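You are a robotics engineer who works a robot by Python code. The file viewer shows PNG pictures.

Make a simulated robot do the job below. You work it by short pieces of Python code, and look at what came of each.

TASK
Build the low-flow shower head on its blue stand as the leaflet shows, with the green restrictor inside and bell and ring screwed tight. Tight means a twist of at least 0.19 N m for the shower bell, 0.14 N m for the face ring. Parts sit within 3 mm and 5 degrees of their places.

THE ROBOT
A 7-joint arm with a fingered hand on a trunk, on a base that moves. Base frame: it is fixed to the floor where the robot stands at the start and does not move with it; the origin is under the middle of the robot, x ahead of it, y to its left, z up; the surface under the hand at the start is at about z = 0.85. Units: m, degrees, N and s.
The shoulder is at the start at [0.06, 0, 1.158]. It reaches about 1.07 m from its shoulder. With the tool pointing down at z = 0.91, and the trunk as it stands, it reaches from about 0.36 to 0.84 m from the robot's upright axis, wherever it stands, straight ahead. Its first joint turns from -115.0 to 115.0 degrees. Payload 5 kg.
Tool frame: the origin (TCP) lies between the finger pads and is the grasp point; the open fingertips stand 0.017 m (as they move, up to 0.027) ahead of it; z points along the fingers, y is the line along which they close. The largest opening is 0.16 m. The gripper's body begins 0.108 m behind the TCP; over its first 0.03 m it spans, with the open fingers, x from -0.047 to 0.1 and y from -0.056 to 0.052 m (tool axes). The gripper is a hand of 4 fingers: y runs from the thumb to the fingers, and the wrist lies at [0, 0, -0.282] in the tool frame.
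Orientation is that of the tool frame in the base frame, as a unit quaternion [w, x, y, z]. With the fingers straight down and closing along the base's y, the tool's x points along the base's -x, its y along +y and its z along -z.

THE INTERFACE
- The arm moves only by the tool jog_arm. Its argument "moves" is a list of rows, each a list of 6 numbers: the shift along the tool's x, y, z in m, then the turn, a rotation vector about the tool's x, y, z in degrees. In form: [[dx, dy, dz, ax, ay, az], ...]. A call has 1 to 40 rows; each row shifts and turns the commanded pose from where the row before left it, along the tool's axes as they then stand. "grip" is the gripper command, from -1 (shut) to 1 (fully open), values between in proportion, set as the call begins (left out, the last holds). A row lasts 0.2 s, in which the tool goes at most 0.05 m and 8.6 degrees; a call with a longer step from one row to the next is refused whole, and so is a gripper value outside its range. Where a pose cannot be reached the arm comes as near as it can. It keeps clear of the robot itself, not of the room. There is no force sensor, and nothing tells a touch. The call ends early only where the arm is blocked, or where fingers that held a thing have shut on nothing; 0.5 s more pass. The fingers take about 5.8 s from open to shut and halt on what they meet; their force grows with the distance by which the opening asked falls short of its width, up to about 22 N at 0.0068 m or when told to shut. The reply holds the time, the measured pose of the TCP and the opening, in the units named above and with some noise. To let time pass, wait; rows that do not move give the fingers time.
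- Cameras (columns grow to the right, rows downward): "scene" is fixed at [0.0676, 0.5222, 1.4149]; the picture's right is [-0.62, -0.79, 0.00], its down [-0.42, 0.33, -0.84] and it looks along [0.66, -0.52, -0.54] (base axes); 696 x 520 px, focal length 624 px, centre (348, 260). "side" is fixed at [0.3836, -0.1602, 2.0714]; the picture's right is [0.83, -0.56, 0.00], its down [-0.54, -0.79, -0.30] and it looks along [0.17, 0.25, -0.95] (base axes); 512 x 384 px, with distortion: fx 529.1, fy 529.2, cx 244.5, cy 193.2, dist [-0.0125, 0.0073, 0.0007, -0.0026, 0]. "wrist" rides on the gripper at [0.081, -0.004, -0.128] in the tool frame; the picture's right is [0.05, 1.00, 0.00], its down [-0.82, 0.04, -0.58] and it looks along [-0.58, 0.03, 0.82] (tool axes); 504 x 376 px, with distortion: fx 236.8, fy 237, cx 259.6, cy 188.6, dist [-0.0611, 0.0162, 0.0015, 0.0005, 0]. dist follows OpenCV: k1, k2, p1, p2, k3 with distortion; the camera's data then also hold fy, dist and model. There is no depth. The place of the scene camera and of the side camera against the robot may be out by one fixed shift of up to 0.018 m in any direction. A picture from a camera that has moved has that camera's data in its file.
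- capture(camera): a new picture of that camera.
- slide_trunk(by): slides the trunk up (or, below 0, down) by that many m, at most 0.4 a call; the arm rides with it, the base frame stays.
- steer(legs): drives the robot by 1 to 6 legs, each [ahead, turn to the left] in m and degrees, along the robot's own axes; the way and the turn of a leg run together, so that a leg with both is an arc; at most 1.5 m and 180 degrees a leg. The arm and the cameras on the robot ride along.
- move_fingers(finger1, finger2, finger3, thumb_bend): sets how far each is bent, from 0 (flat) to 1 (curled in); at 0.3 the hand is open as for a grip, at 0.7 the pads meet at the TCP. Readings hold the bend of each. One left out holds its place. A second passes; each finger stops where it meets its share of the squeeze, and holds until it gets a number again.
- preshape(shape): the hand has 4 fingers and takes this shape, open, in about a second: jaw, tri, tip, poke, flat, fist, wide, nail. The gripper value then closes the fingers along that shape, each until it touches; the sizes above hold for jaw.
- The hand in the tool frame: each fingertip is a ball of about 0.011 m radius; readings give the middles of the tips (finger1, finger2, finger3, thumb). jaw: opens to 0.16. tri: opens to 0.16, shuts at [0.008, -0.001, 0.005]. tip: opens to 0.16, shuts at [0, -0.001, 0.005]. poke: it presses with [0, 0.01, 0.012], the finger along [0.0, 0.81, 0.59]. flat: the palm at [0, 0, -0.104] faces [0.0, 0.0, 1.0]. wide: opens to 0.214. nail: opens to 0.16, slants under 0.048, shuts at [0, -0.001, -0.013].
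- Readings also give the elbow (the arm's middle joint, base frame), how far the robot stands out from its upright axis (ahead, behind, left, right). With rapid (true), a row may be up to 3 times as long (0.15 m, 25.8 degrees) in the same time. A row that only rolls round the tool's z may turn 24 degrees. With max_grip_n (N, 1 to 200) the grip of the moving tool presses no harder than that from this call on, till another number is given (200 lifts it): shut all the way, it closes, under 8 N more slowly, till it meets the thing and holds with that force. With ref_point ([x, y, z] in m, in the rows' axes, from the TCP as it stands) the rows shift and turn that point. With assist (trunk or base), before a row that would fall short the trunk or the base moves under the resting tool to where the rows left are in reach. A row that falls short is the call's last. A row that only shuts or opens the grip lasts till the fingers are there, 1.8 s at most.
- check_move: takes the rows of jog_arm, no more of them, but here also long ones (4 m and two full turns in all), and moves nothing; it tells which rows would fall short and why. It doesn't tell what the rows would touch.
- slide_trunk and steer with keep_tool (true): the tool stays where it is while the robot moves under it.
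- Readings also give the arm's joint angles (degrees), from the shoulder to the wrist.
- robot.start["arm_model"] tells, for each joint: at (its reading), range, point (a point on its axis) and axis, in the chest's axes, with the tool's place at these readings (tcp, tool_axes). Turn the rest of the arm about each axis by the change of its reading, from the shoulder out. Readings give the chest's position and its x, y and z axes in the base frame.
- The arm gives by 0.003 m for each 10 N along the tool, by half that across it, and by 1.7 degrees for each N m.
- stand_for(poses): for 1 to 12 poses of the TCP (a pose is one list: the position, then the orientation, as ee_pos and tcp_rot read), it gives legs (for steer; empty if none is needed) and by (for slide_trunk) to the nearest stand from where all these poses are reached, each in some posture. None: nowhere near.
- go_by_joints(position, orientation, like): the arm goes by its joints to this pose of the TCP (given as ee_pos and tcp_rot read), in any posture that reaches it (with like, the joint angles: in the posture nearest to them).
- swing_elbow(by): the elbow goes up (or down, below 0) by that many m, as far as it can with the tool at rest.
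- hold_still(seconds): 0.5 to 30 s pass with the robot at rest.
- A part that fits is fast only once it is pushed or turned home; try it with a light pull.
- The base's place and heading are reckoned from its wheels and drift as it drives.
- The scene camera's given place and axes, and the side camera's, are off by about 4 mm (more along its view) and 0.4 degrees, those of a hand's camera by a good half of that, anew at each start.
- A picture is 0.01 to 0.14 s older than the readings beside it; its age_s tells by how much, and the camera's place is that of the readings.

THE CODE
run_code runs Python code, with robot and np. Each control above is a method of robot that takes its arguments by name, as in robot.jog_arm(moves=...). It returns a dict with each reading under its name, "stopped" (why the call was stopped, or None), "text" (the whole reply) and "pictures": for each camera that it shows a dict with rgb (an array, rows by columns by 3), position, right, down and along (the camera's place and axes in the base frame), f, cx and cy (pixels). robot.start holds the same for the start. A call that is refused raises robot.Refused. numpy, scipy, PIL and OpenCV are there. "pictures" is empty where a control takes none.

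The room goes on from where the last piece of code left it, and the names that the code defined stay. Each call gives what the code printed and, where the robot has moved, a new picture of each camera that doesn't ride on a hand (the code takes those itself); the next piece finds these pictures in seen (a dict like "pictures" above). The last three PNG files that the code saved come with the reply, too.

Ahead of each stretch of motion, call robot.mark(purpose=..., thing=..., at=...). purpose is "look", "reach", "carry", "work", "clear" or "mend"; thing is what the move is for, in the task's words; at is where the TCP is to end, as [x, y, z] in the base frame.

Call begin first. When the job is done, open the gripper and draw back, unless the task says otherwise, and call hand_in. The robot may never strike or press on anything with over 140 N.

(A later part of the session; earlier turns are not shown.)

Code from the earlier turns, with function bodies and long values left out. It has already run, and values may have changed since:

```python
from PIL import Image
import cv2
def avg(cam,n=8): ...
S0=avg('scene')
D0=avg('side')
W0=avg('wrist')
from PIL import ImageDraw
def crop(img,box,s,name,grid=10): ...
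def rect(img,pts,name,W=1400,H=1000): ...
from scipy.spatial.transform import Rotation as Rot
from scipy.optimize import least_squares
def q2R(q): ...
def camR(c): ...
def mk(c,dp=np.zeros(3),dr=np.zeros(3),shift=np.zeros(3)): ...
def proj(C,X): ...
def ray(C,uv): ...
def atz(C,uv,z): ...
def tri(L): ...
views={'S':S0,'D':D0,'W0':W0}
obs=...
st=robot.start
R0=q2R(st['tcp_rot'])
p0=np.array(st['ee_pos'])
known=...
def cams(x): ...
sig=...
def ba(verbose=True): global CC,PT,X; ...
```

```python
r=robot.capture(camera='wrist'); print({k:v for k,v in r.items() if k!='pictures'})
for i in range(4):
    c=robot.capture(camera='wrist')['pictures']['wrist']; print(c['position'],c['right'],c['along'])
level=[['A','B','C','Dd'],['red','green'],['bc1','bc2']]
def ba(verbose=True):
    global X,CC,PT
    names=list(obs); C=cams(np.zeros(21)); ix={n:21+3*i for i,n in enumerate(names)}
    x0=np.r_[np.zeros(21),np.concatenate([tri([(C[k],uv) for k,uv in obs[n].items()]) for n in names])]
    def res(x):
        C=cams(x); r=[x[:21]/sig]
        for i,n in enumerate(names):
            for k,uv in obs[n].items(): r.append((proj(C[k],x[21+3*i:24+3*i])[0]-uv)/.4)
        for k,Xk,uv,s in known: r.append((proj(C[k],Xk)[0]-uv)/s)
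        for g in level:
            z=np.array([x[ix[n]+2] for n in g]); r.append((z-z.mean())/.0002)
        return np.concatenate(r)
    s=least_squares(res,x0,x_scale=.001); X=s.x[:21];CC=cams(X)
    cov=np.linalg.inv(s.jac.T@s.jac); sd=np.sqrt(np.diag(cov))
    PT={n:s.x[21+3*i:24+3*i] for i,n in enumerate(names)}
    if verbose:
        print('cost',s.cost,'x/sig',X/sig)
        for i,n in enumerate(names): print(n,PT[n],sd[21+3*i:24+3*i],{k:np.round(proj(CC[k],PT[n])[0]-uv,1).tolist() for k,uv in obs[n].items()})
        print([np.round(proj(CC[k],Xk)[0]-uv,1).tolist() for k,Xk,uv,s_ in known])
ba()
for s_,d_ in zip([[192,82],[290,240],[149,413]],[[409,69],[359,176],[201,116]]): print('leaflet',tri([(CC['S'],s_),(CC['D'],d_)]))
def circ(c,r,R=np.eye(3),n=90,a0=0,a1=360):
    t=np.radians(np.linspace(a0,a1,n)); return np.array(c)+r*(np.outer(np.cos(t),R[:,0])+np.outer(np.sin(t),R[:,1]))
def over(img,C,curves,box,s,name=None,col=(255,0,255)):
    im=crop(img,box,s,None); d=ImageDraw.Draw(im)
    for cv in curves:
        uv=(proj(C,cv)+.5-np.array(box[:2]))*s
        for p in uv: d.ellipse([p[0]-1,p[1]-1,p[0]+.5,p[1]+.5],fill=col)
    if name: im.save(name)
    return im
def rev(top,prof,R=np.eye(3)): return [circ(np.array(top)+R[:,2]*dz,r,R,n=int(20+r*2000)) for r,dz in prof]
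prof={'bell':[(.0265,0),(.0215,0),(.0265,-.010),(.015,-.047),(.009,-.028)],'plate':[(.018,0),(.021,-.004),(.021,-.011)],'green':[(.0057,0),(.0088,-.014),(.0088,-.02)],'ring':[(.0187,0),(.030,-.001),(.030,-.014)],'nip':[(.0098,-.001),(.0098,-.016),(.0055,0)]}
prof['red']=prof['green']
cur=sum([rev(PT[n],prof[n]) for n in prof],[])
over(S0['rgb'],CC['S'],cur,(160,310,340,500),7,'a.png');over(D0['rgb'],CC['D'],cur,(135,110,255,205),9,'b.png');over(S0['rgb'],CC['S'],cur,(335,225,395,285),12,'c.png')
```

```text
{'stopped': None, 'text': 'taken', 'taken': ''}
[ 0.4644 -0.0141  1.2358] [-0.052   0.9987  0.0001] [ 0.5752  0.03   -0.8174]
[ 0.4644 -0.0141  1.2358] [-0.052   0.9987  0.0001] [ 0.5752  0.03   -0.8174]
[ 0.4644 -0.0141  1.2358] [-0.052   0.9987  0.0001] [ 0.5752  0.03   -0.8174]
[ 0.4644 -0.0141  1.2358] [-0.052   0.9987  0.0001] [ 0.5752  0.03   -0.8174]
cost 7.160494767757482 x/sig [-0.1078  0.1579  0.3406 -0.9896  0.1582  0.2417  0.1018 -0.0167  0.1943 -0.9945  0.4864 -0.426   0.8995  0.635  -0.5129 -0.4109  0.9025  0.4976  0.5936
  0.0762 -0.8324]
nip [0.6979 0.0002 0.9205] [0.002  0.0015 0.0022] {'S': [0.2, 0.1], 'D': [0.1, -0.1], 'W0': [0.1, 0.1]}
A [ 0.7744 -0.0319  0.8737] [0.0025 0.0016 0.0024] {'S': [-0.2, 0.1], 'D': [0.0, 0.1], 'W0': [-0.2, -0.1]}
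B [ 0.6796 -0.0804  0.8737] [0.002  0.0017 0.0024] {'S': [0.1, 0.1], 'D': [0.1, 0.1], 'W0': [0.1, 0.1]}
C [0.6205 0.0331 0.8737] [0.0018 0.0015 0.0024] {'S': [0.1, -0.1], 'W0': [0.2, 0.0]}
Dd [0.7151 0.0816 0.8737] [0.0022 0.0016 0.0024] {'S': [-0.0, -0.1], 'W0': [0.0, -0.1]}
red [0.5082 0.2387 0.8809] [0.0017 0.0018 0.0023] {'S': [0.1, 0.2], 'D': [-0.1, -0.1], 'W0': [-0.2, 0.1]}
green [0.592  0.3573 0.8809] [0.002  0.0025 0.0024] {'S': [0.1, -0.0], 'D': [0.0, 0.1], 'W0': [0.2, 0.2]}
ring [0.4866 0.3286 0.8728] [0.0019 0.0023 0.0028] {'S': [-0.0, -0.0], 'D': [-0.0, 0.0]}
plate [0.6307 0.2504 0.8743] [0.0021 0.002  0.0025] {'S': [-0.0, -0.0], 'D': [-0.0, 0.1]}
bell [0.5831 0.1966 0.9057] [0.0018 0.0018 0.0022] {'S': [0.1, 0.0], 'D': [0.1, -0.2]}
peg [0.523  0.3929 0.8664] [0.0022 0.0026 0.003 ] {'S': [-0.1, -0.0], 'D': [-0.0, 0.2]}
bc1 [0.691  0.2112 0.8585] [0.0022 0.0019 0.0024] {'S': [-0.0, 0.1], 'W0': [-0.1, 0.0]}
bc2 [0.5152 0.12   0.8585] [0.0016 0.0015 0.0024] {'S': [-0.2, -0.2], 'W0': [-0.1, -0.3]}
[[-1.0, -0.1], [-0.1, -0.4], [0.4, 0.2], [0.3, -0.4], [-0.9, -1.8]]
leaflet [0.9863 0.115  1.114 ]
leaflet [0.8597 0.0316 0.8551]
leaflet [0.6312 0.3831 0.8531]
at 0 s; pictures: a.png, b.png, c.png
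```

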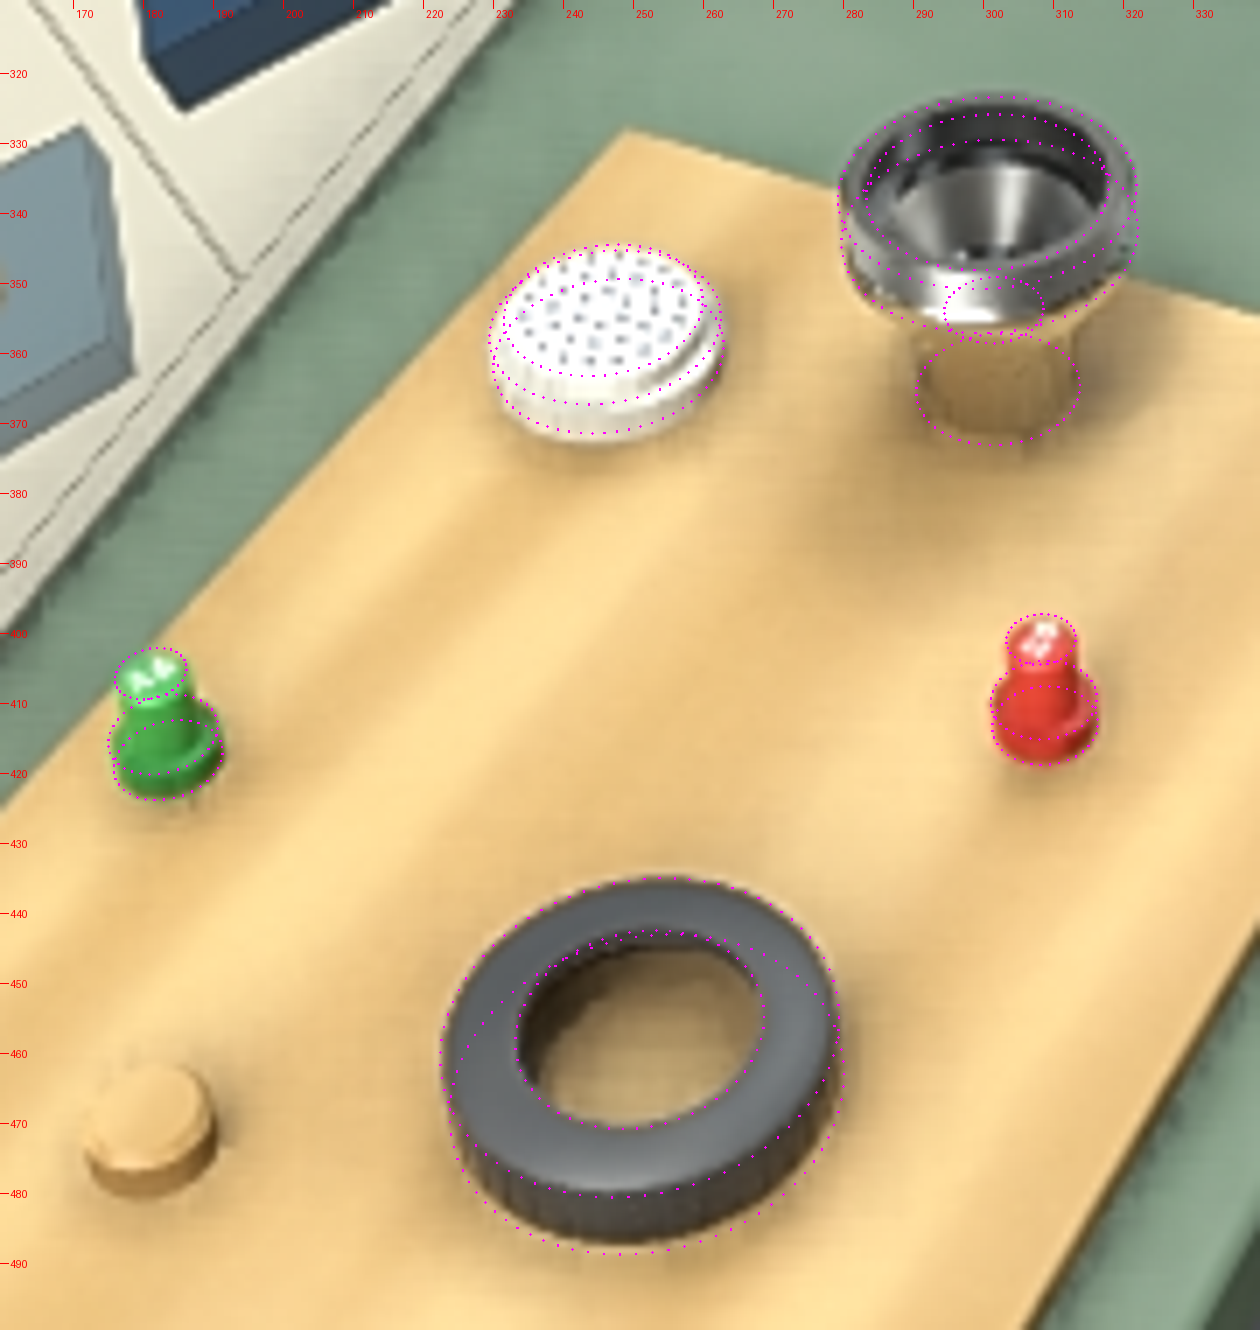

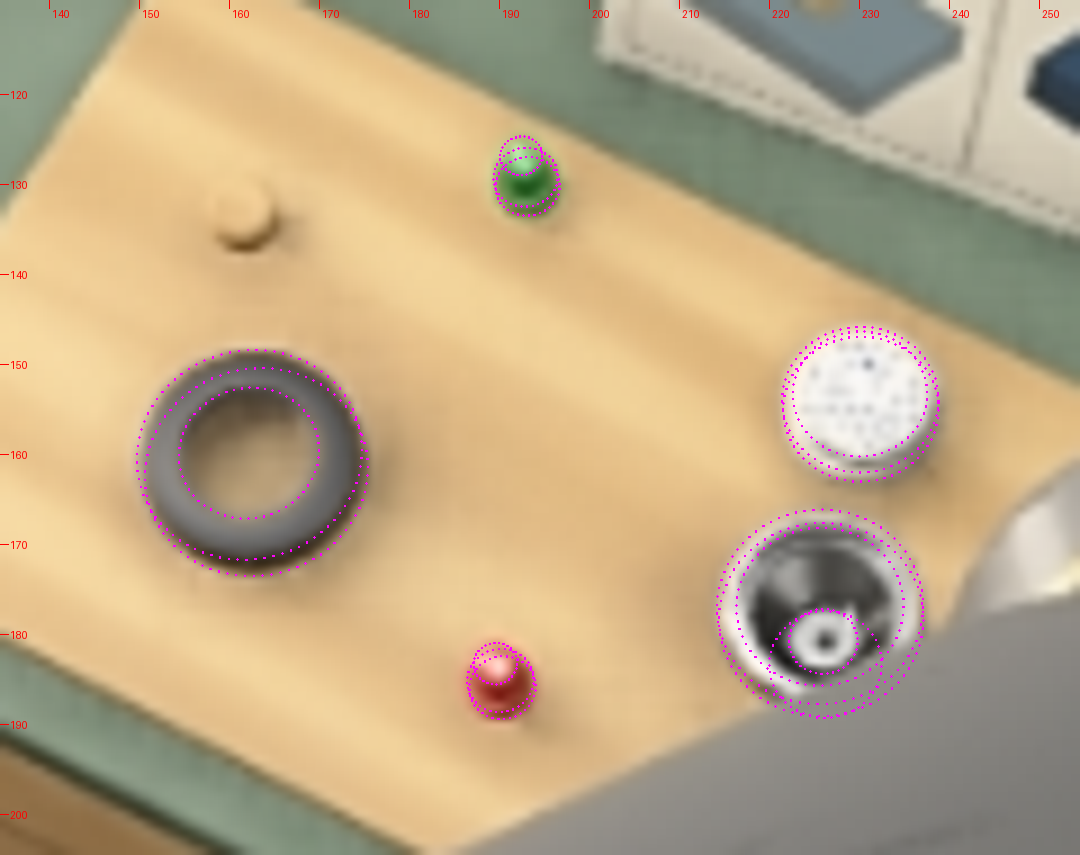

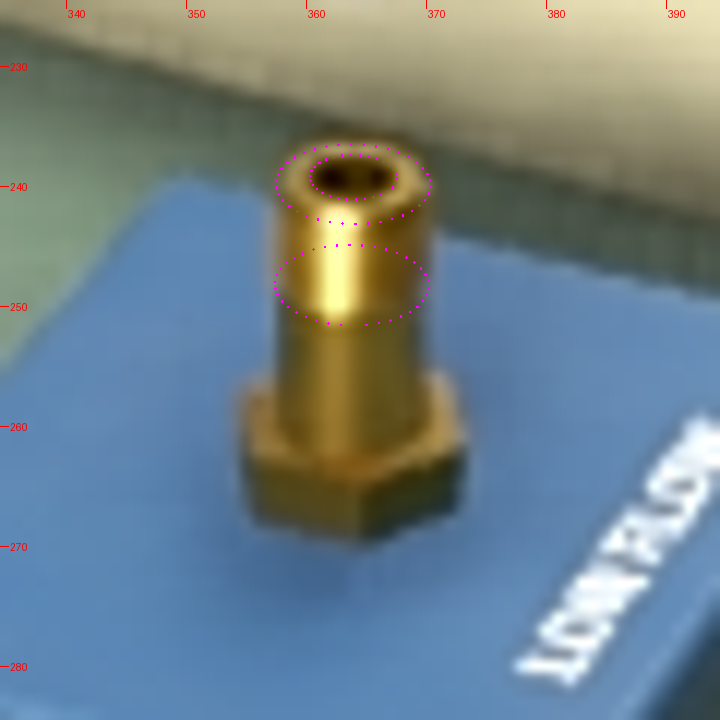

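```python
RD=np.diag([-1.,1,-1])
def Rp(psi): return RD@Rot.from_euler('z',psi,degrees=True).as_matrix()
cmd=dict(p=np.array([0.5449,-0.0093,1.1077]),R=RD.copy())
def g(w): return float(np.clip(w/0.08-1,-1,1))
LOG=[]
def show(r):
    global last
    last=r; LOG.append((cmd['p'].copy(),cmd['R'].copy(),{k:v for k,v in r.items() if k!='pictures'}))
    e=Rot.from_matrix(cmd['R'].T@q2R(r['tcp_rot'])).as_rotvec(degrees=True)
    print('t',r['t'],'stop',r['stopped'],'pos',r['ee_pos'],'err mm',np.round((np.array(r['ee_pos'])-cmd['p'])*1e3,1),'rot err',np.round(e,2),'w',r['width'],'j',r['joint angles'])
def rows_for(poses):
    p,R=cmd['p'],cmd['R'];rows=[]
    for p2,R2 in poses:
        rows.append([float(a) for a in np.r_[R.T@(p2-p),Rot.from_matrix(R.T@R2).as_rotvec(degrees=True)]]);p,R=p2,R2
    return rows
def run(poses,**kw):
    r=robot.jog_arm(moves=rows_for(poses),**kw)
    cmd['p'],cmd['R']=poses[-1][0].copy(),poses[-1][1].copy(); show(r)
    if r['stopped']: print(r['text'])
    return r
def path(pts,R=None,step=.025,astep=7,n=None,rad=.04):
    P=[cmd['p']]+[np.array(p,float) for p in pts]; Q=[P[0]]
    for i in range(1,len(P)-1):
        a=P[i-1]-P[i];b=P[i+1]-P[i];la=np.linalg.norm(a);lb=np.linalg.norm(b)
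        A=P[i]+a*min(.5,rad/la);B=P[i]+b*min(.5,rad/lb)
        Q+=[(1-t)**2*A+2*t*(1-t)*P[i]+t*t*B for t in np.linspace(0,1,15)]
    Q=np.array(Q+[P[-1]]); s=np.r_[0,np.cumsum(np.linalg.norm(np.diff(Q,axis=0),axis=1)+1e-12)]
    R0=cmd['R']; R=R0 if R is None else R; rv=Rot.from_matrix(R0.T@R).as_rotvec()
    if n is None: n=int(np.ceil(max(1,1.3*s[-1]/step,1.3*np.degrees(np.linalg.norm(rv))/astep)))
    t=np.arange(1,n+1)/n; u=.4*t+.6*(3*t*t-2*t**3)
    return [(np.array([np.interp(k*s[-1],s,Q[:,j]) for j in range(3)]),R0@Rot.from_rotvec(rv*k).as_matrix()) for k in u]
def still(n): return [(cmd['p'].copy(),cmd['R'].copy())]*n
def wr(name,n=4):
    W=avg('wrist',n); W['cmd']=(cmd['p'].copy(),cmd['R'].copy()); W['read']=last; views[name]=W; CC.update(cams(X))
    print('cam in tool (cmd)',cmd['R'].T@(W['position']-cmd['p']),'(read)',q2R(last['tcp_rot']).T@(W['position']-np.array(last['ee_pos'])))
    return W
tg=[0.583,0.1965,0.965]
robot.mark(purpose='reach',thing='shower bell',at=[0.583,0.1965,0.915])
r=run(path([[0.583,0.1965,1.02],tg],Rp(-40),n=15),grip=g(.082))
print(r['text']); print(list(r['pictures']))
W1=wr('W1')
over(W1['rgb'],CC['W1'],cur,(0,0,504,376),2.5,'a.png');over(W1['rgb'],CC['W1'],cur,(205,95,345,235),8,'b.png')
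```

```text
t 3.5 stop None pos [0.5828, 0.1962, 0.9653] err mm [-0.2 -0.3  0.3] rot err [0.11 0.04 0.12] w 0.081 j [-7.6, 31.8, 16.9, 99.2, -27.5, 59.4, -116.4]
t: 3.5
ee_pos: [0.5828, 0.1962, 0.9653]
tcp_rot: [0.0, -0.341, 0.94, -0.001]
width: 0.081
shape: jaw
bend: [0.5, 0.5, 0.5, 0.5]
fingertips: [[0.0296, 0.0509, 0.0063], [-0.0005, 0.0514, 0.0057], [-0.0299, 0.0516, 0.0059], [-0.0001, -0.0529, 0.0038]]
joint angles: [-7.6, 31.8, 16.9, 99.2, -27.5, 59.4, -116.4]
elbow: [0.2913, 0.0406, 1.4668]
joints allow a turn about the tool's z of: [360.0, -70.0]
trunk travel left (down, up): [-0.767, 0.223]
robot x, y, heading: [0.0004, -0.0038, 0.3]
stands out: [0.655, 0.302, 0.345, 0.345]
chest position: [0.0001, 0.0004, 1.1575]
chest axes: [[1.0, 0.0, 0.0], [0.0, 1.0, -0.0001], [0.0, 0.0001, 1.0]]
[]
cam in tool (cmd) [ 0.0803 -0.0034 -0.1286] (read) [ 0.08   -0.0037 -0.1282]
at 4 s; pictures: scene, side, a.png, b.png
```

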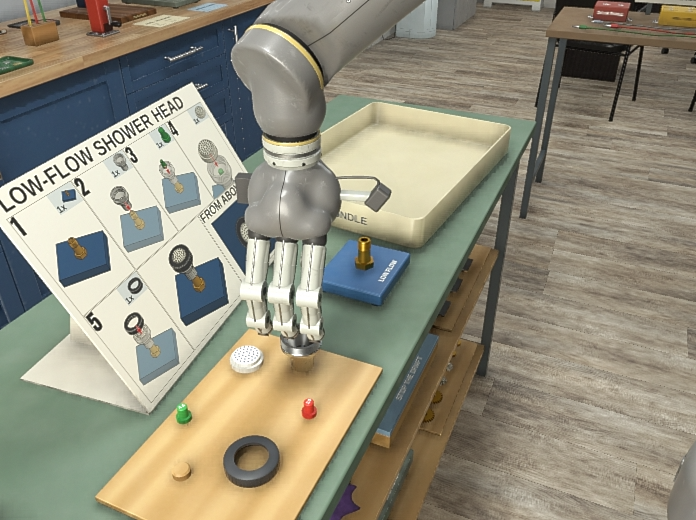

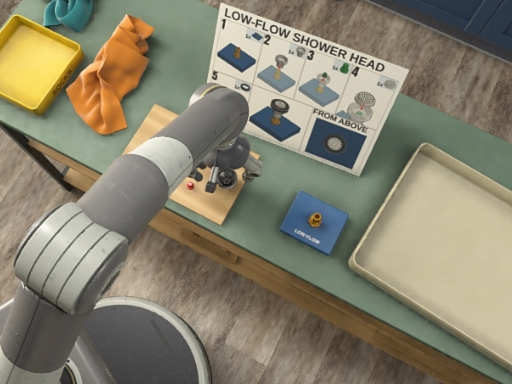

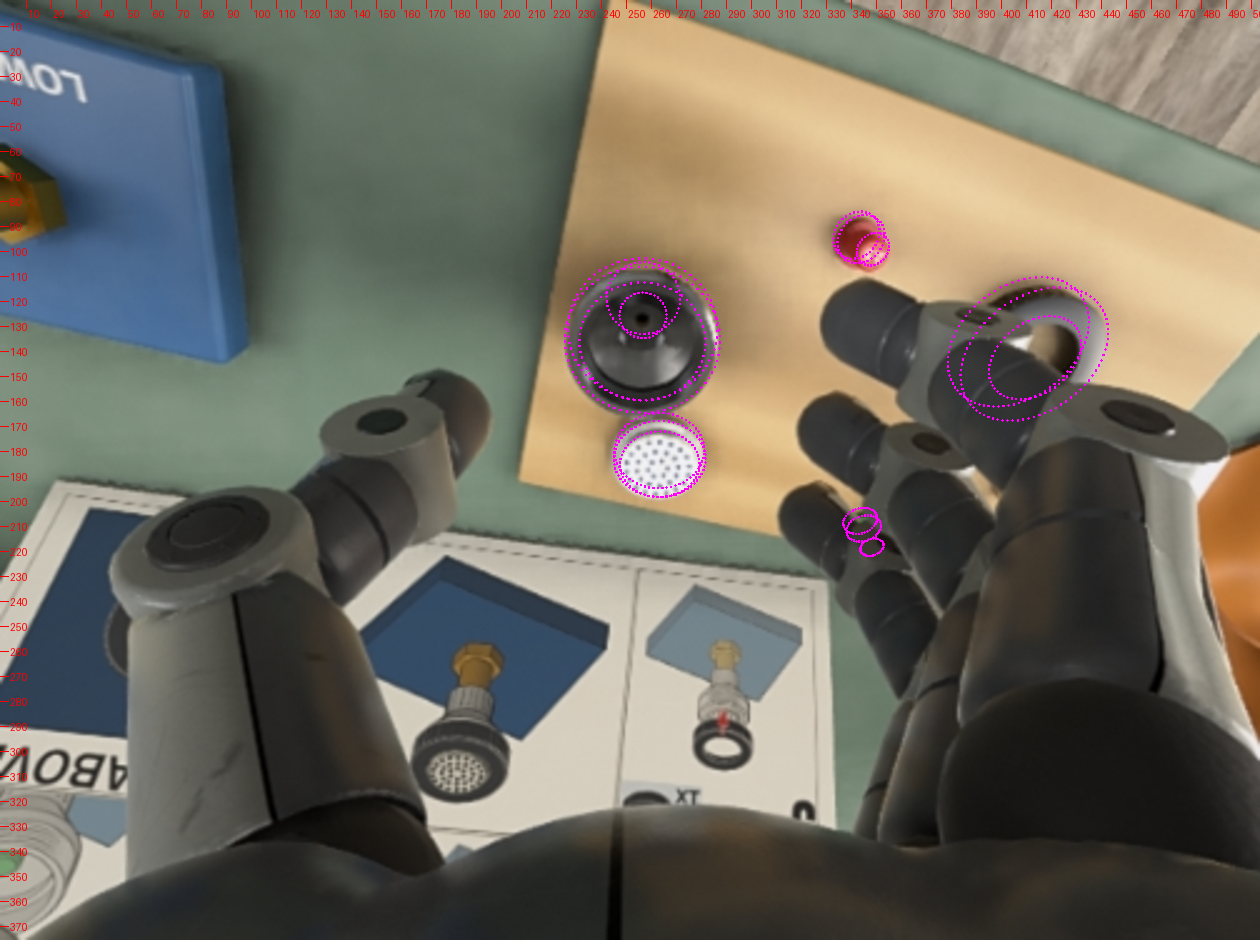

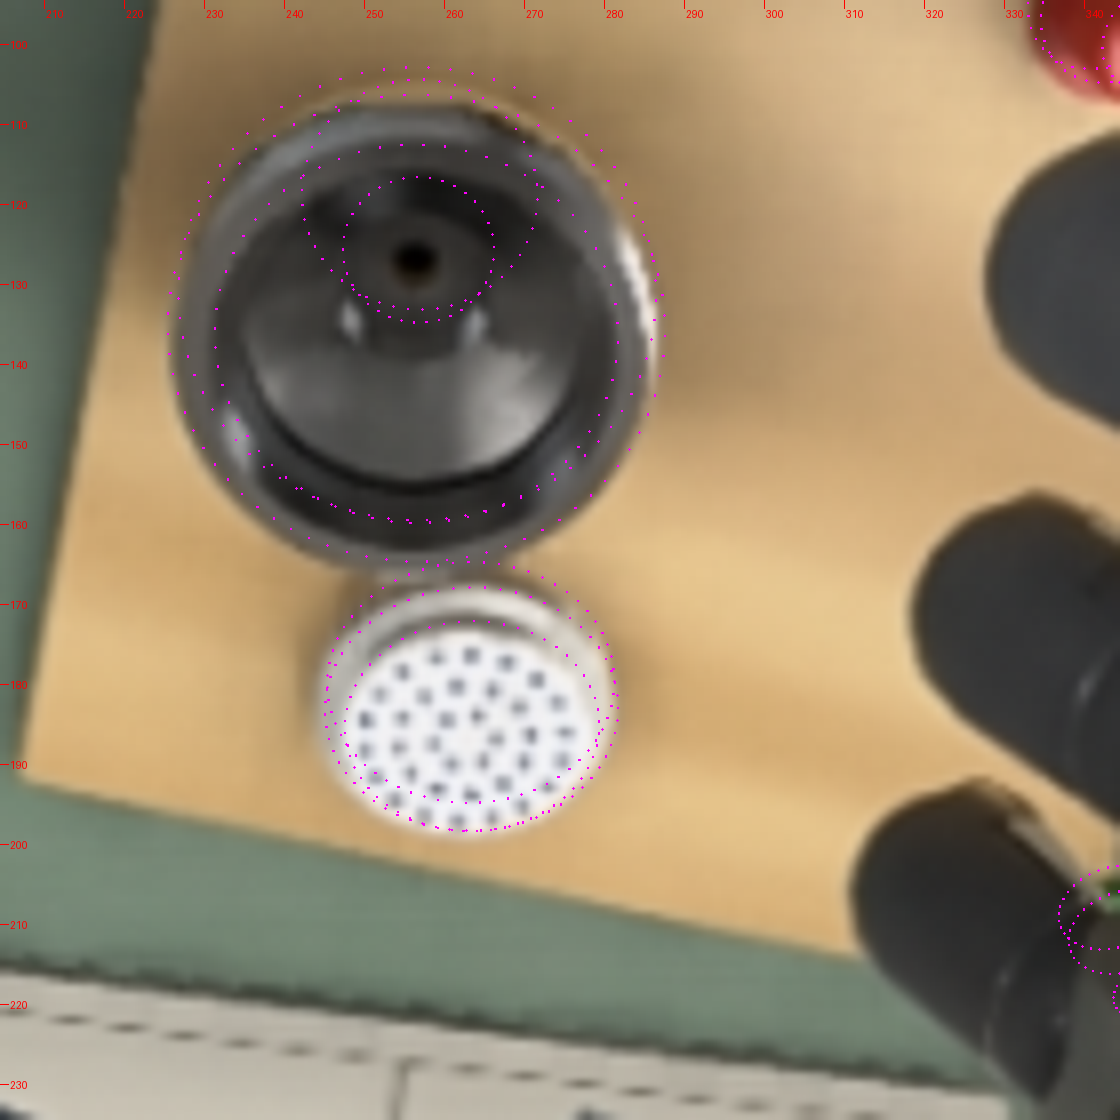

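```python
obs['bell']['W1']=tuple(proj(CC['W1'],PT['bell'])[0]+[0,1.6])
obs['plate']['W1']=(262.7,186.8); obs['bc1']['W1']=(207.3,192.3)
obs['red']['W1']=tuple(proj(CC['W1'],PT['red'])[0]+[-.7,1.3])
obs['hole']={'W1':(256.3,127.0),'D':(226.2,180.6)}
VN={}
def cams(x,vn=None):
    vn=VN if vn is None else vn
    out={}
    for k,v in views.items():
        if k[0]=='S': out[k]=mk(v,x[0:3],x[3:6],x[18:21])
        elif k[0]=='D': out[k]=mk(v,x[6:9],x[9:12],x[18:21])
        else:
            e=vn.get(k,np.zeros(6)); out[k]=mk(v,x[12:15]+e[:3],x[15:18]+e[3:])
    return out
vs=np.r_[[.0005]*3,[np.radians(.1)]*3]
def ba(verbose=True):
    global X,CC,PT,VN
    names=list(obs); C=cams(np.zeros(21),{}); ix={n:21+3*i for i,n in enumerate(names)}
    wv=sorted({k for n in names for k in obs[n] if k[0]=='W'}); o=21+3*len(names)
    x0=np.r_[np.zeros(21),np.concatenate([tri([(C[k],uv) for k,uv in obs[n].items()]) for n in names]),np.zeros(6*len(wv))]
    def res(x):
        vn={k:x[o+6*i:o+6*i+6] for i,k in enumerate(wv)}
        C=cams(x,vn); r=[x[:21]/sig]+[v/vs for v in vn.values()]
        for i,n in enumerate(names):
            for k,uv in obs[n].items(): r.append((proj(C[k],x[21+3*i:24+3*i])[0]-uv)/.4)
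        for k,Xk,uv,s in known: r.append((proj(C[k],Xk)[0]-uv)/s)
        for g_ in level:
            z=np.array([x[ix[n]+2] for n in g_]); r.append((z-z.mean())/.0002)
        return np.concatenate(r)
    s=least_squares(res,x0,x_scale=.001); X=s.x[:21];VN={k:s.x[o+6*i:o+6*i+6] for i,k in enumerate(wv)};CC=cams(X)
    cov=np.linalg.inv(s.jac.T@s.jac); sd=np.sqrt(np.diag(cov))
    PT={n:s.x[21+3*i:24+3*i] for i,n in enumerate(names)}
    if verbose:
        print('cost',s.cost,'x/sig',np.round(X/sig,1),'wrist',X[12:15],sd[12:15])
        for i,n in enumerate(names): print(n,PT[n],sd[21+3*i:24+3*i],{k:np.round(proj(CC[k],PT[n])[0]-uv,1).tolist() for k,uv in obs[n].items()})
        print([np.round(proj(CC[k],Xk)[0]-uv,1).tolist() for k,Xk,uv,s_ in known])
ba()
def balls(C,rd=None,pose=None):
    rd=rd or last; p,R=pose or (cmd['p'],cmd['R']); out=[]
    for t in rd['fingertips']:
        c=p+R@np.array(t); z=(c-C['p'])/np.linalg.norm(c-C['p']); x=np.cross(z,[0,0,1.]);x/=np.linalg.norm(x)
        out.append(circ(c,.011,np.array([x,np.cross(z,x),z]).T,n=50))
    return out
prof['bell']=[(.026,0),(.0225,0),(.026,-.010),(.015,-.047),(.009,-.028)]
prof['ring']=[(.0187,0),(.0293,-.001),(.0293,-.013)]
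cur=sum([rev(PT[n],prof[n]) for n in prof],[])
S1=avg('scene');D1=avg('side')
over(W1['rgb'],CC['W1'],cur+balls(CC['W1']),(150,75,380,235),6,'a.png');over(S1['rgb'],CC['S'],cur+balls(CC['S']),(225,280,345,380),9,'b.png')
crop(np.ascontiguousarray(W1['rgb'][::-1,::-1]),(170,40,370,170),7,'c.png')
```

```text
cost 9.617985844599323 x/sig [-0.1  0.1  0.2 -1.1 -0.1  0.4  0.1 -0.   0.2 -0.9  0.6 -0.4  1.2  0.4 -0.5 -0.4  0.7  0.8  0.5  0.1 -0.7] wrist [ 0.002   0.0006 -0.0016] [0.0012 0.0011 0.0015]
nip [0.6983 0.0007 0.9201] [0.0019 0.0013 0.002 ] {'S': [0.2, 0.1], 'D': [0.1, -0.1], 'W0': [0.1, 0.1]}
A [ 0.7751 -0.0315  0.8732] [0.0023 0.0015 0.0022] {'S': [-0.2, 0.1], 'D': [0.0, 0.0], 'W0': [-0.2, -0.1]}
B [ 0.68   -0.08    0.8732] [0.0018 0.0015 0.0022] {'S': [0.1, 0.1], 'D': [0.0, 0.1], 'W0': [0.1, 0.2]}
C [0.6209 0.0337 0.8732] [0.0016 0.0012 0.0022] {'S': [0.1, -0.1], 'W0': [0.1, 0.1]}
Dd [0.7157 0.0822 0.8732] [0.0021 0.0013 0.0022] {'S': [-0.0, -0.1], 'W0': [0.0, -0.1]}
red [0.5085 0.2395 0.8805] [0.0013 0.0012 0.0021] {'S': [0.1, 0.1], 'D': [-0.2, -0.1], 'W0': [-0.3, 0.1], 'W1': [0.1, 0.1]}
green [0.5926 0.3584 0.8805] [0.0017 0.0017 0.0021] {'S': [0.1, -0.0], 'D': [-0.0, 0.0], 'W0': [0.1, 0.2]}
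ring [0.487  0.3295 0.8722] [0.0016 0.0016 0.0026] {'S': [-0.0, -0.0], 'D': [-0.0, 0.0]}
plate [0.6319 0.2509 0.8733] [0.0017 0.0014 0.0022] {'S': [0.0, 0.0], 'D': [0.2, 0.1], 'W1': [0.1, 0.0]}
bell [0.5834 0.1974 0.9055] [0.0015 0.0011 0.002 ] {'S': [0.1, 0.0], 'D': [-0.1, -0.3], 'W1': [-0.0, -0.0]}
peg [0.5236 0.394  0.8657] [0.0019 0.0019 0.0028] {'S': [-0.0, -0.0], 'D': [-0.0, 0.1]}
bc1 [0.6916 0.2126 0.8584] [0.002  0.0013 0.0022] {'S': [-0.3, 0.1], 'W0': [0.2, 0.1], 'W1': [-0.2, -0.4]}
bc2 [0.5153 0.1207 0.8584] [0.0013 0.0011 0.0022] {'S': [-0.2, -0.3], 'W0': [-0.0, -0.3]}
hole [0.5845 0.1978 0.8738] [0.0027 0.0025 0.0089] {'W1': [0.0, 0.1], 'D': [0.0, 0.3]}
[[-0.8, -0.0], [0.2, -0.3], [0.7, 0.3], [0.4, -0.4], [-0.8, -1.7]]
at 4 s; pictures: a.png, b.png, c.png
```

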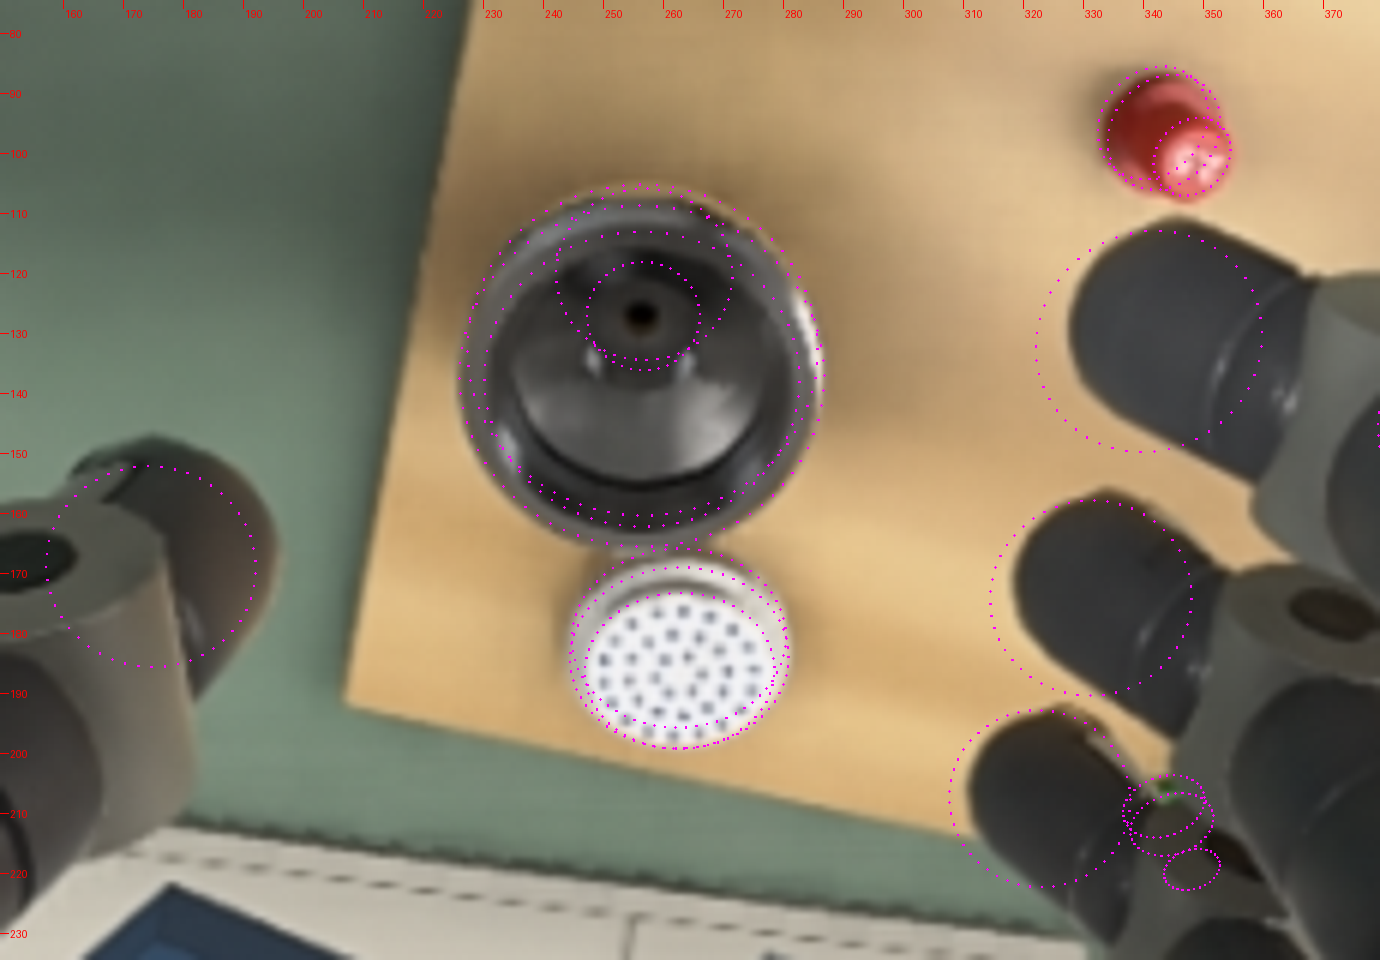

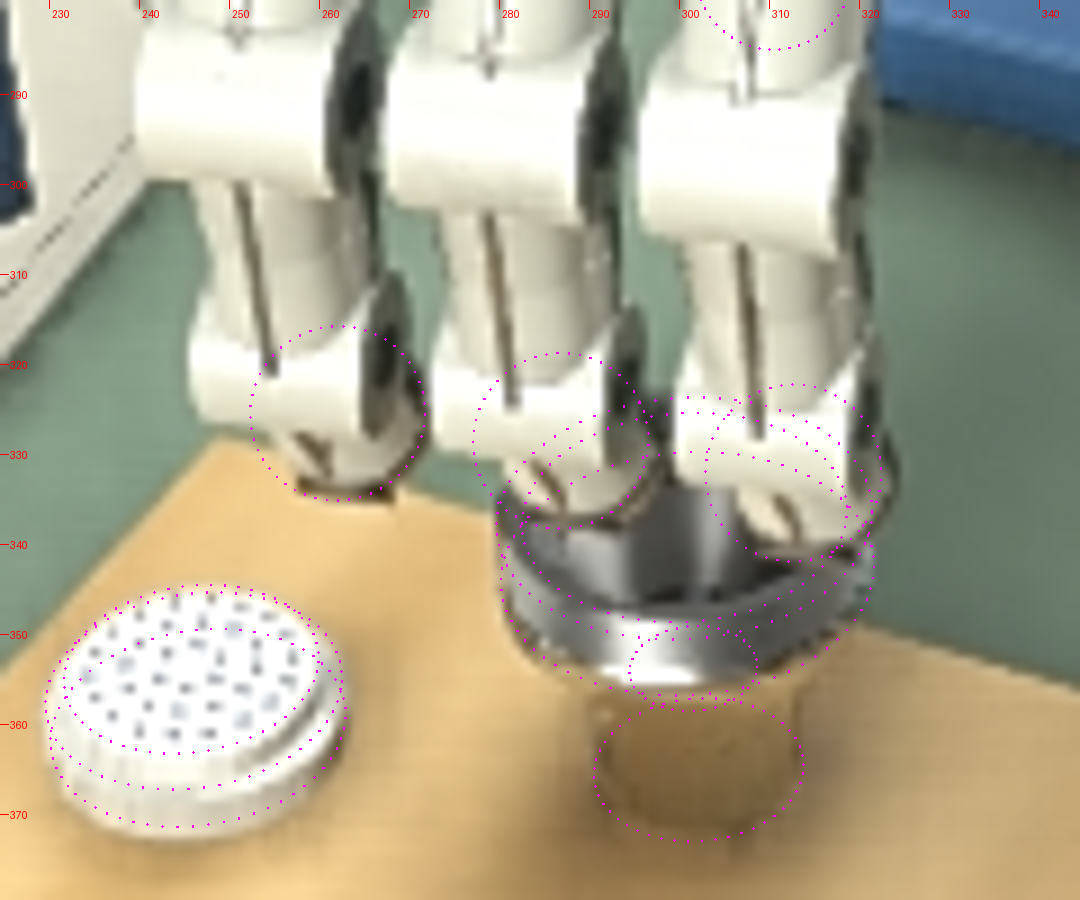

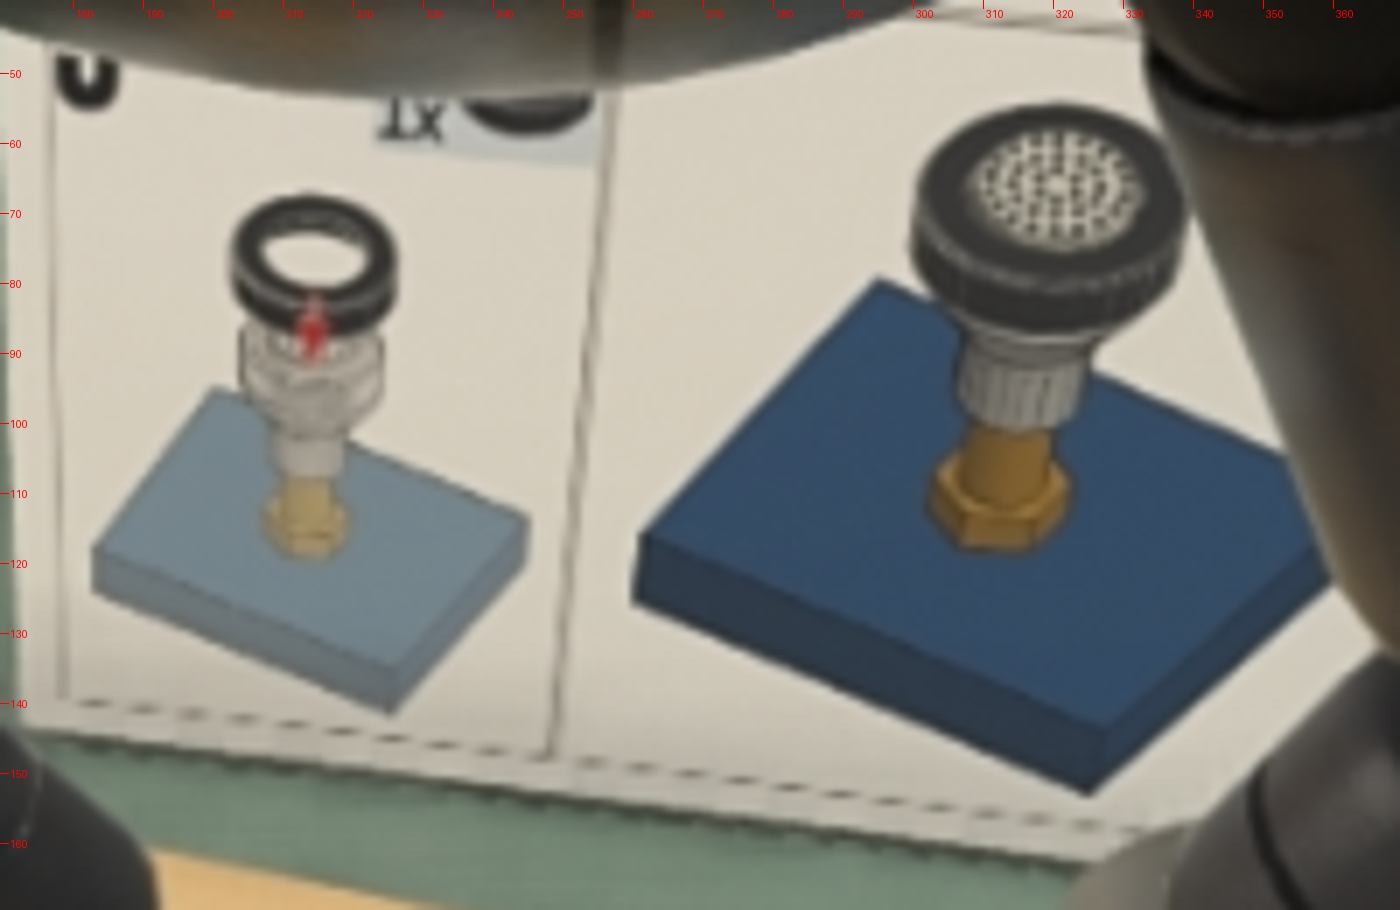

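```python
tipobs=[(np.array(t),proj(CC['W1'],cmd['p']+cmd['R']@np.array(t))[0]+[2.4,-2.5],1.5) for t in [[.03,.0513,.006],[0,.0513,.006],[-.03,.0513,.006],[0,-.053,.004]]]
W0['cmd']=(np.array([0.5449,-0.0093,1.1077]),RD.copy());W0['read']=robot.start
Mp=np.array([.0807,-.0042,-.128]); MR=Rot.from_matrix([W0['cmd'][1].T@camR(W0),W1['cmd'][1].T@camR(W1)]).mean().as_matrix()
def toolpose(W):
    wc=W.get('wc',2.)
    Rc=camR(W)@MR.T; Rr=q2R(W['read']['tcp_rot'])
    R=Rot.from_matrix([W['cmd'][1],Rr,Rc]).mean(weights=[wc,1,1]).as_matrix()
    p=(wc*W['cmd'][0]+np.array(W['read']['ee_pos'])+.7*(W['position']-R@Mp))/(wc+1.7)
    return p,R
def nominal(W):
    if 'nom' not in W:
        p,R=toolpose(W); Rc=R@MR; W['tp']=(p,R)
        W['nom']=dict(position=p+R@Mp,right=Rc[:,0],down=Rc[:,1],along=Rc[:,2],**{k:W[k] for k in('f','fy','cx','cy','dist')})
    return W['nom']
TN=dict(position=Mp,right=MR[:,0],down=MR[:,1],along=MR[:,2],**{k:W0[k] for k in('f','fy','cx','cy','dist')})
def cams(x,vn=None):
    vn=VN if vn is None else vn
    out={'T':mk(TN,x[12:15],x[15:18])}
    for k,v in views.items():
        if k[0]=='S': out[k]=mk(v,x[0:3],x[3:6],x[18:21])
        elif k[0]=='D': out[k]=mk(v,x[6:9],x[9:12],x[18:21])
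        else:
            e=vn.get(k,np.zeros(6)); out[k]=mk(nominal(v),x[12:15]+e[:3],x[15:18]+e[3:])
    return out
vs=np.r_[[.0004]*3,[np.radians(.08)]*3]
known+= [('T',a,b,c) for a,b,c in tipobs]
ba()
```

```text
cost 11.894610853449286 x/sig [-0.1  0.2  0.2 -1.1 -0.2  0.9  0.1 -0.   0.  -0.8  0.8 -0.2  0.8  1.3 -0.5 -0.6  0.5  1.   0.5  0.1 -0.6] wrist [ 0.0014  0.0023 -0.0014] [0.0006 0.0006 0.001 ]
nip [0.7    0.0002 0.9199] [0.0015 0.0009 0.0018] {'S': [0.2, 0.1], 'D': [0.1, -0.1], 'W0': [0.1, 0.1]}
A [ 0.7771 -0.0321  0.8728] [0.0018 0.001  0.0019] {'S': [-0.1, 0.2], 'D': [0.0, 0.0], 'W0': [-0.1, -0.1]}
B [ 0.6816 -0.0806  0.8728] [0.0015 0.0011 0.0019] {'S': [0.2, 0.1], 'D': [0.0, 0.1], 'W0': [0.2, 0.2]}
C [0.6225 0.0334 0.8728] [0.0012 0.0008 0.0019] {'S': [0.1, -0.1], 'W0': [0.2, 0.1]}
Dd [0.7177 0.0819 0.8728] [0.0016 0.0009 0.0019] {'S': [-0.0, -0.0], 'W0': [-0.0, -0.0]}
red [0.5101 0.2397 0.8804] [0.0007 0.001  0.0017] {'S': [0.1, 0.0], 'D': [-0.2, -0.1], 'W0': [-0.4, 0.0], 'W1': [0.2, 0.1]}
green [0.5945 0.3587 0.8804] [0.0011 0.0016 0.0018] {'S': [0.1, 0.0], 'D': [-0.0, 0.0], 'W0': [0.1, 0.2]}
ring [0.4887 0.3298 0.872 ] [0.0012 0.0014 0.0023] {'S': [-0.0, -0.0], 'D': [-0.0, 0.1]}
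plate [0.6337 0.251  0.8733] [0.0012 0.0011 0.0019] {'S': [0.0, -0.0], 'D': [0.2, 0.1], 'W1': [0.1, 0.0]}
bell [0.5851 0.1974 0.9053] [0.0009 0.0008 0.0017] {'S': [0.0, 0.0], 'D': [-0.0, -0.3], 'W1': [-0.0, -0.1]}
peg [0.5255 0.3944 0.8655] [0.0014 0.0017 0.0025] {'S': [-0.0, -0.0], 'D': [-0.0, 0.1]}
bc1 [0.6936 0.2126 0.8582] [0.0015 0.001  0.0018] {'S': [-0.3, 0.2], 'W0': [0.2, 0.1], 'W1': [-0.3, -0.4]}
bc2 [0.5166 0.1209 0.8581] [0.0008 0.0008 0.0018] {'S': [-0.2, -0.3], 'W0': [-0.0, -0.4]}
hole [0.5861 0.1977 0.874 ] [0.0025 0.0024 0.0089] {'W1': [0.0, 0.1], 'D': [0.0, 0.3]}
[[-0.4, 0.4], [0.5, 0.1], [1.0, 0.8], [0.6, -0.3], [-1.4, -1.5], [0.2, 0.3], [-0.1, 0.6], [-0.4, 0.8], [-0.6, 0.4]]
at 4 s; pictures: none, as the robot has not moved
```

```python
tg=[0.5851,0.1974,0.9058]
robot.mark(purpose='reach',thing='shower bell',at=tg)
r=run(path([tg],n=5))
r=run(still(2),grip=-1,max_grip_n=10); print(r['fingertips'],r['bend'])
W2=wr('W2');S=avg('scene',4)
cur=sum([rev(PT[n],prof[n]) for n in prof],[])
over(W2['rgb'],CC['W2'],cur,(150,95,380,255),6,'a.png');over(S['rgb'],CC['S'],cur,(225,300,345,400),8,'b.png')
```

```text
t 5.0 stop None pos [0.5856, 0.1956, 0.9065] err mm [ 0.5 -1.8  0.7] rot err [0.11 0.04 0.12] w 0.081 j [-8.3, 37.5, 15.9, 100.0, -27.7, 51.9, -112.5]
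t 8.6 stop None pos [0.5858, 0.1956, 0.9064] err mm [ 0.7 -1.8  0.6] rot err [0.11 0.04 0.12] w 0.0364 j [-8.3, 37.5, 15.9, 100.0, -27.6, 51.9, -112.4]
[[0.0297, 0.0149, 0.0059], [0.0008, 0.0352, 0.0056], [-0.0304, 0.0194, 0.0062], [-0.0004, -0.0359, 0.004]] [0.68, 0.58, 0.65, 0.58]
cam in tool (cmd) [ 0.0808 -0.0051 -0.1271] (read) [ 0.0802 -0.0037 -0.1264]
at 9 s; pictures: scene, side, a.png, b.png
```

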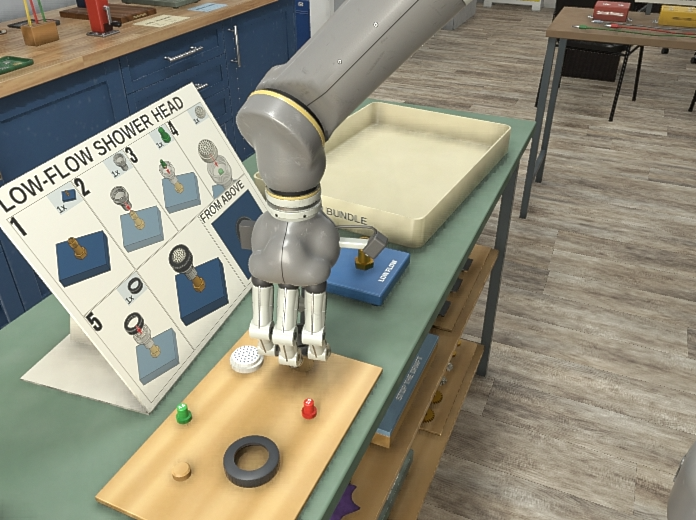

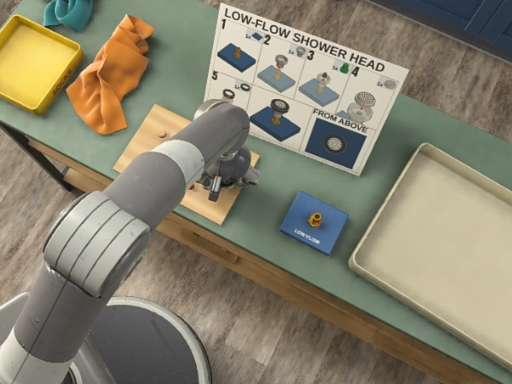

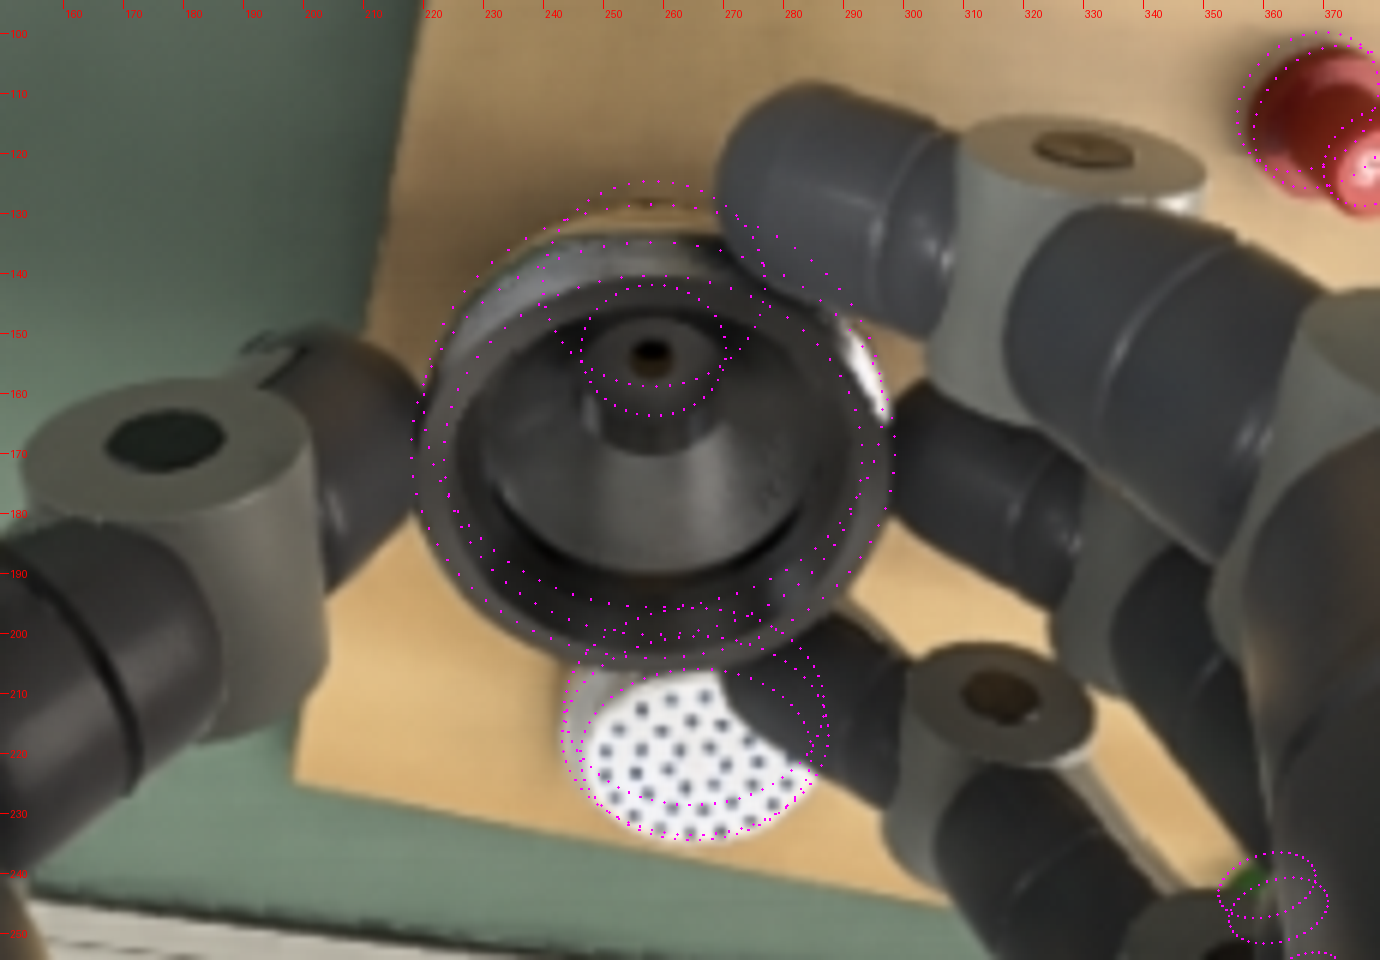

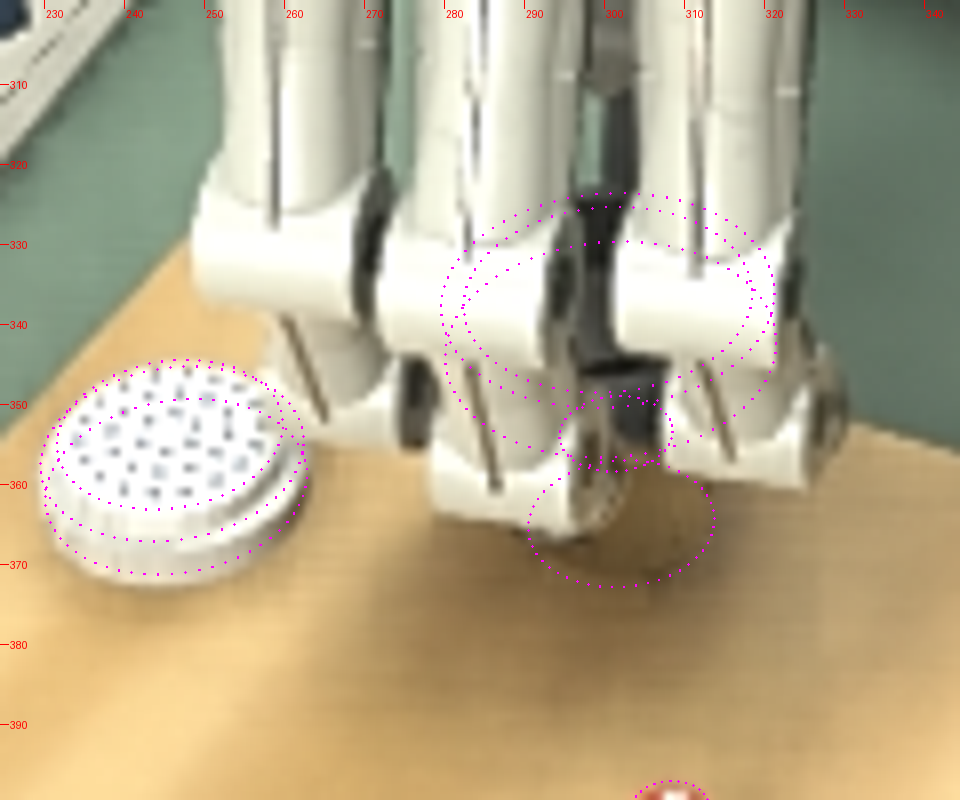

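```python
robot.mark(purpose='carry',thing='shower bell',at=[0.700,0.0,0.962])
Rn=Rp(-55); tg=np.array([0.700,0.0002,1.015])-Rn@np.array([-.0012,.0005,0])
r=run(path([[0.5851,0.1974,1.015],tg],Rn,step=.03,rad=.06)); print(r['text'])
W3=wr('W3');S3=avg('scene',6)
def bellc(W,off=np.array([-.0012,.0005,.001])):
    p,R=W['tp']; return rev(p+R@off,prof['bell'])
nipc=rev(PT['nip'],prof['nip'])
over(W3['rgb'],CC['W3'],nipc+bellc(W3),(195,85,325,215),9,'a.png');over(S3['rgb'],CC['S'],nipc+bellc(W3),(320,165,410,275),9,'b.png');crop(W3['rgb'],(120,20,400,230),5,'c.png')
```

```text
t 11.8 stop None pos [0.7002, -0.0023, 1.0141] err mm [ 0.5 -1.2 -0.9] rot err [ 0.1   0.05 -0.13] w 0.0352 j [11.5, 39.3, 17.5, 78.5, -33.4, 75.6, -158.6]
t: 11.8
ee_pos: [0.7002, -0.0023, 1.0141]
tcp_rot: [0.0, -0.463, 0.887, -0.001]
width: 0.0352
shape: jaw
bend: [0.68, 0.58, 0.66, 0.59]
fingertips: [[0.0297, 0.0149, 0.0059], [0.0008, 0.0352, 0.0056], [-0.0304, 0.0189, 0.0054], [0.0003, -0.0349, 0.0042]]
joint angles: [11.5, 39.3, 17.5, 78.5, -33.4, 75.6, -158.6]
elbow: [0.3306, -0.0432, 1.4332]
joints allow a turn about the tool's z of: [360.0, -20.0]
trunk travel left (down, up): [-0.767, 0.223]
robot x, y, heading: [0.0004, -0.0038, 0.3]
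stands out: [0.779, 0.302, 0.345, 0.345]
chest position: [0.0002, 0.0004, 1.1575]
chest axes: [[1.0, 0.0, -0.0001], [0.0, 1.0, -0.0001], [0.0001, 0.0001, 1.0]]
cam in tool (cmd) [ 0.0829 -0.0053 -0.1264] (read) [ 0.0823 -0.0042 -0.1272]
at 12 s; pictures: scene, side, a.png, b.png, c.png
```

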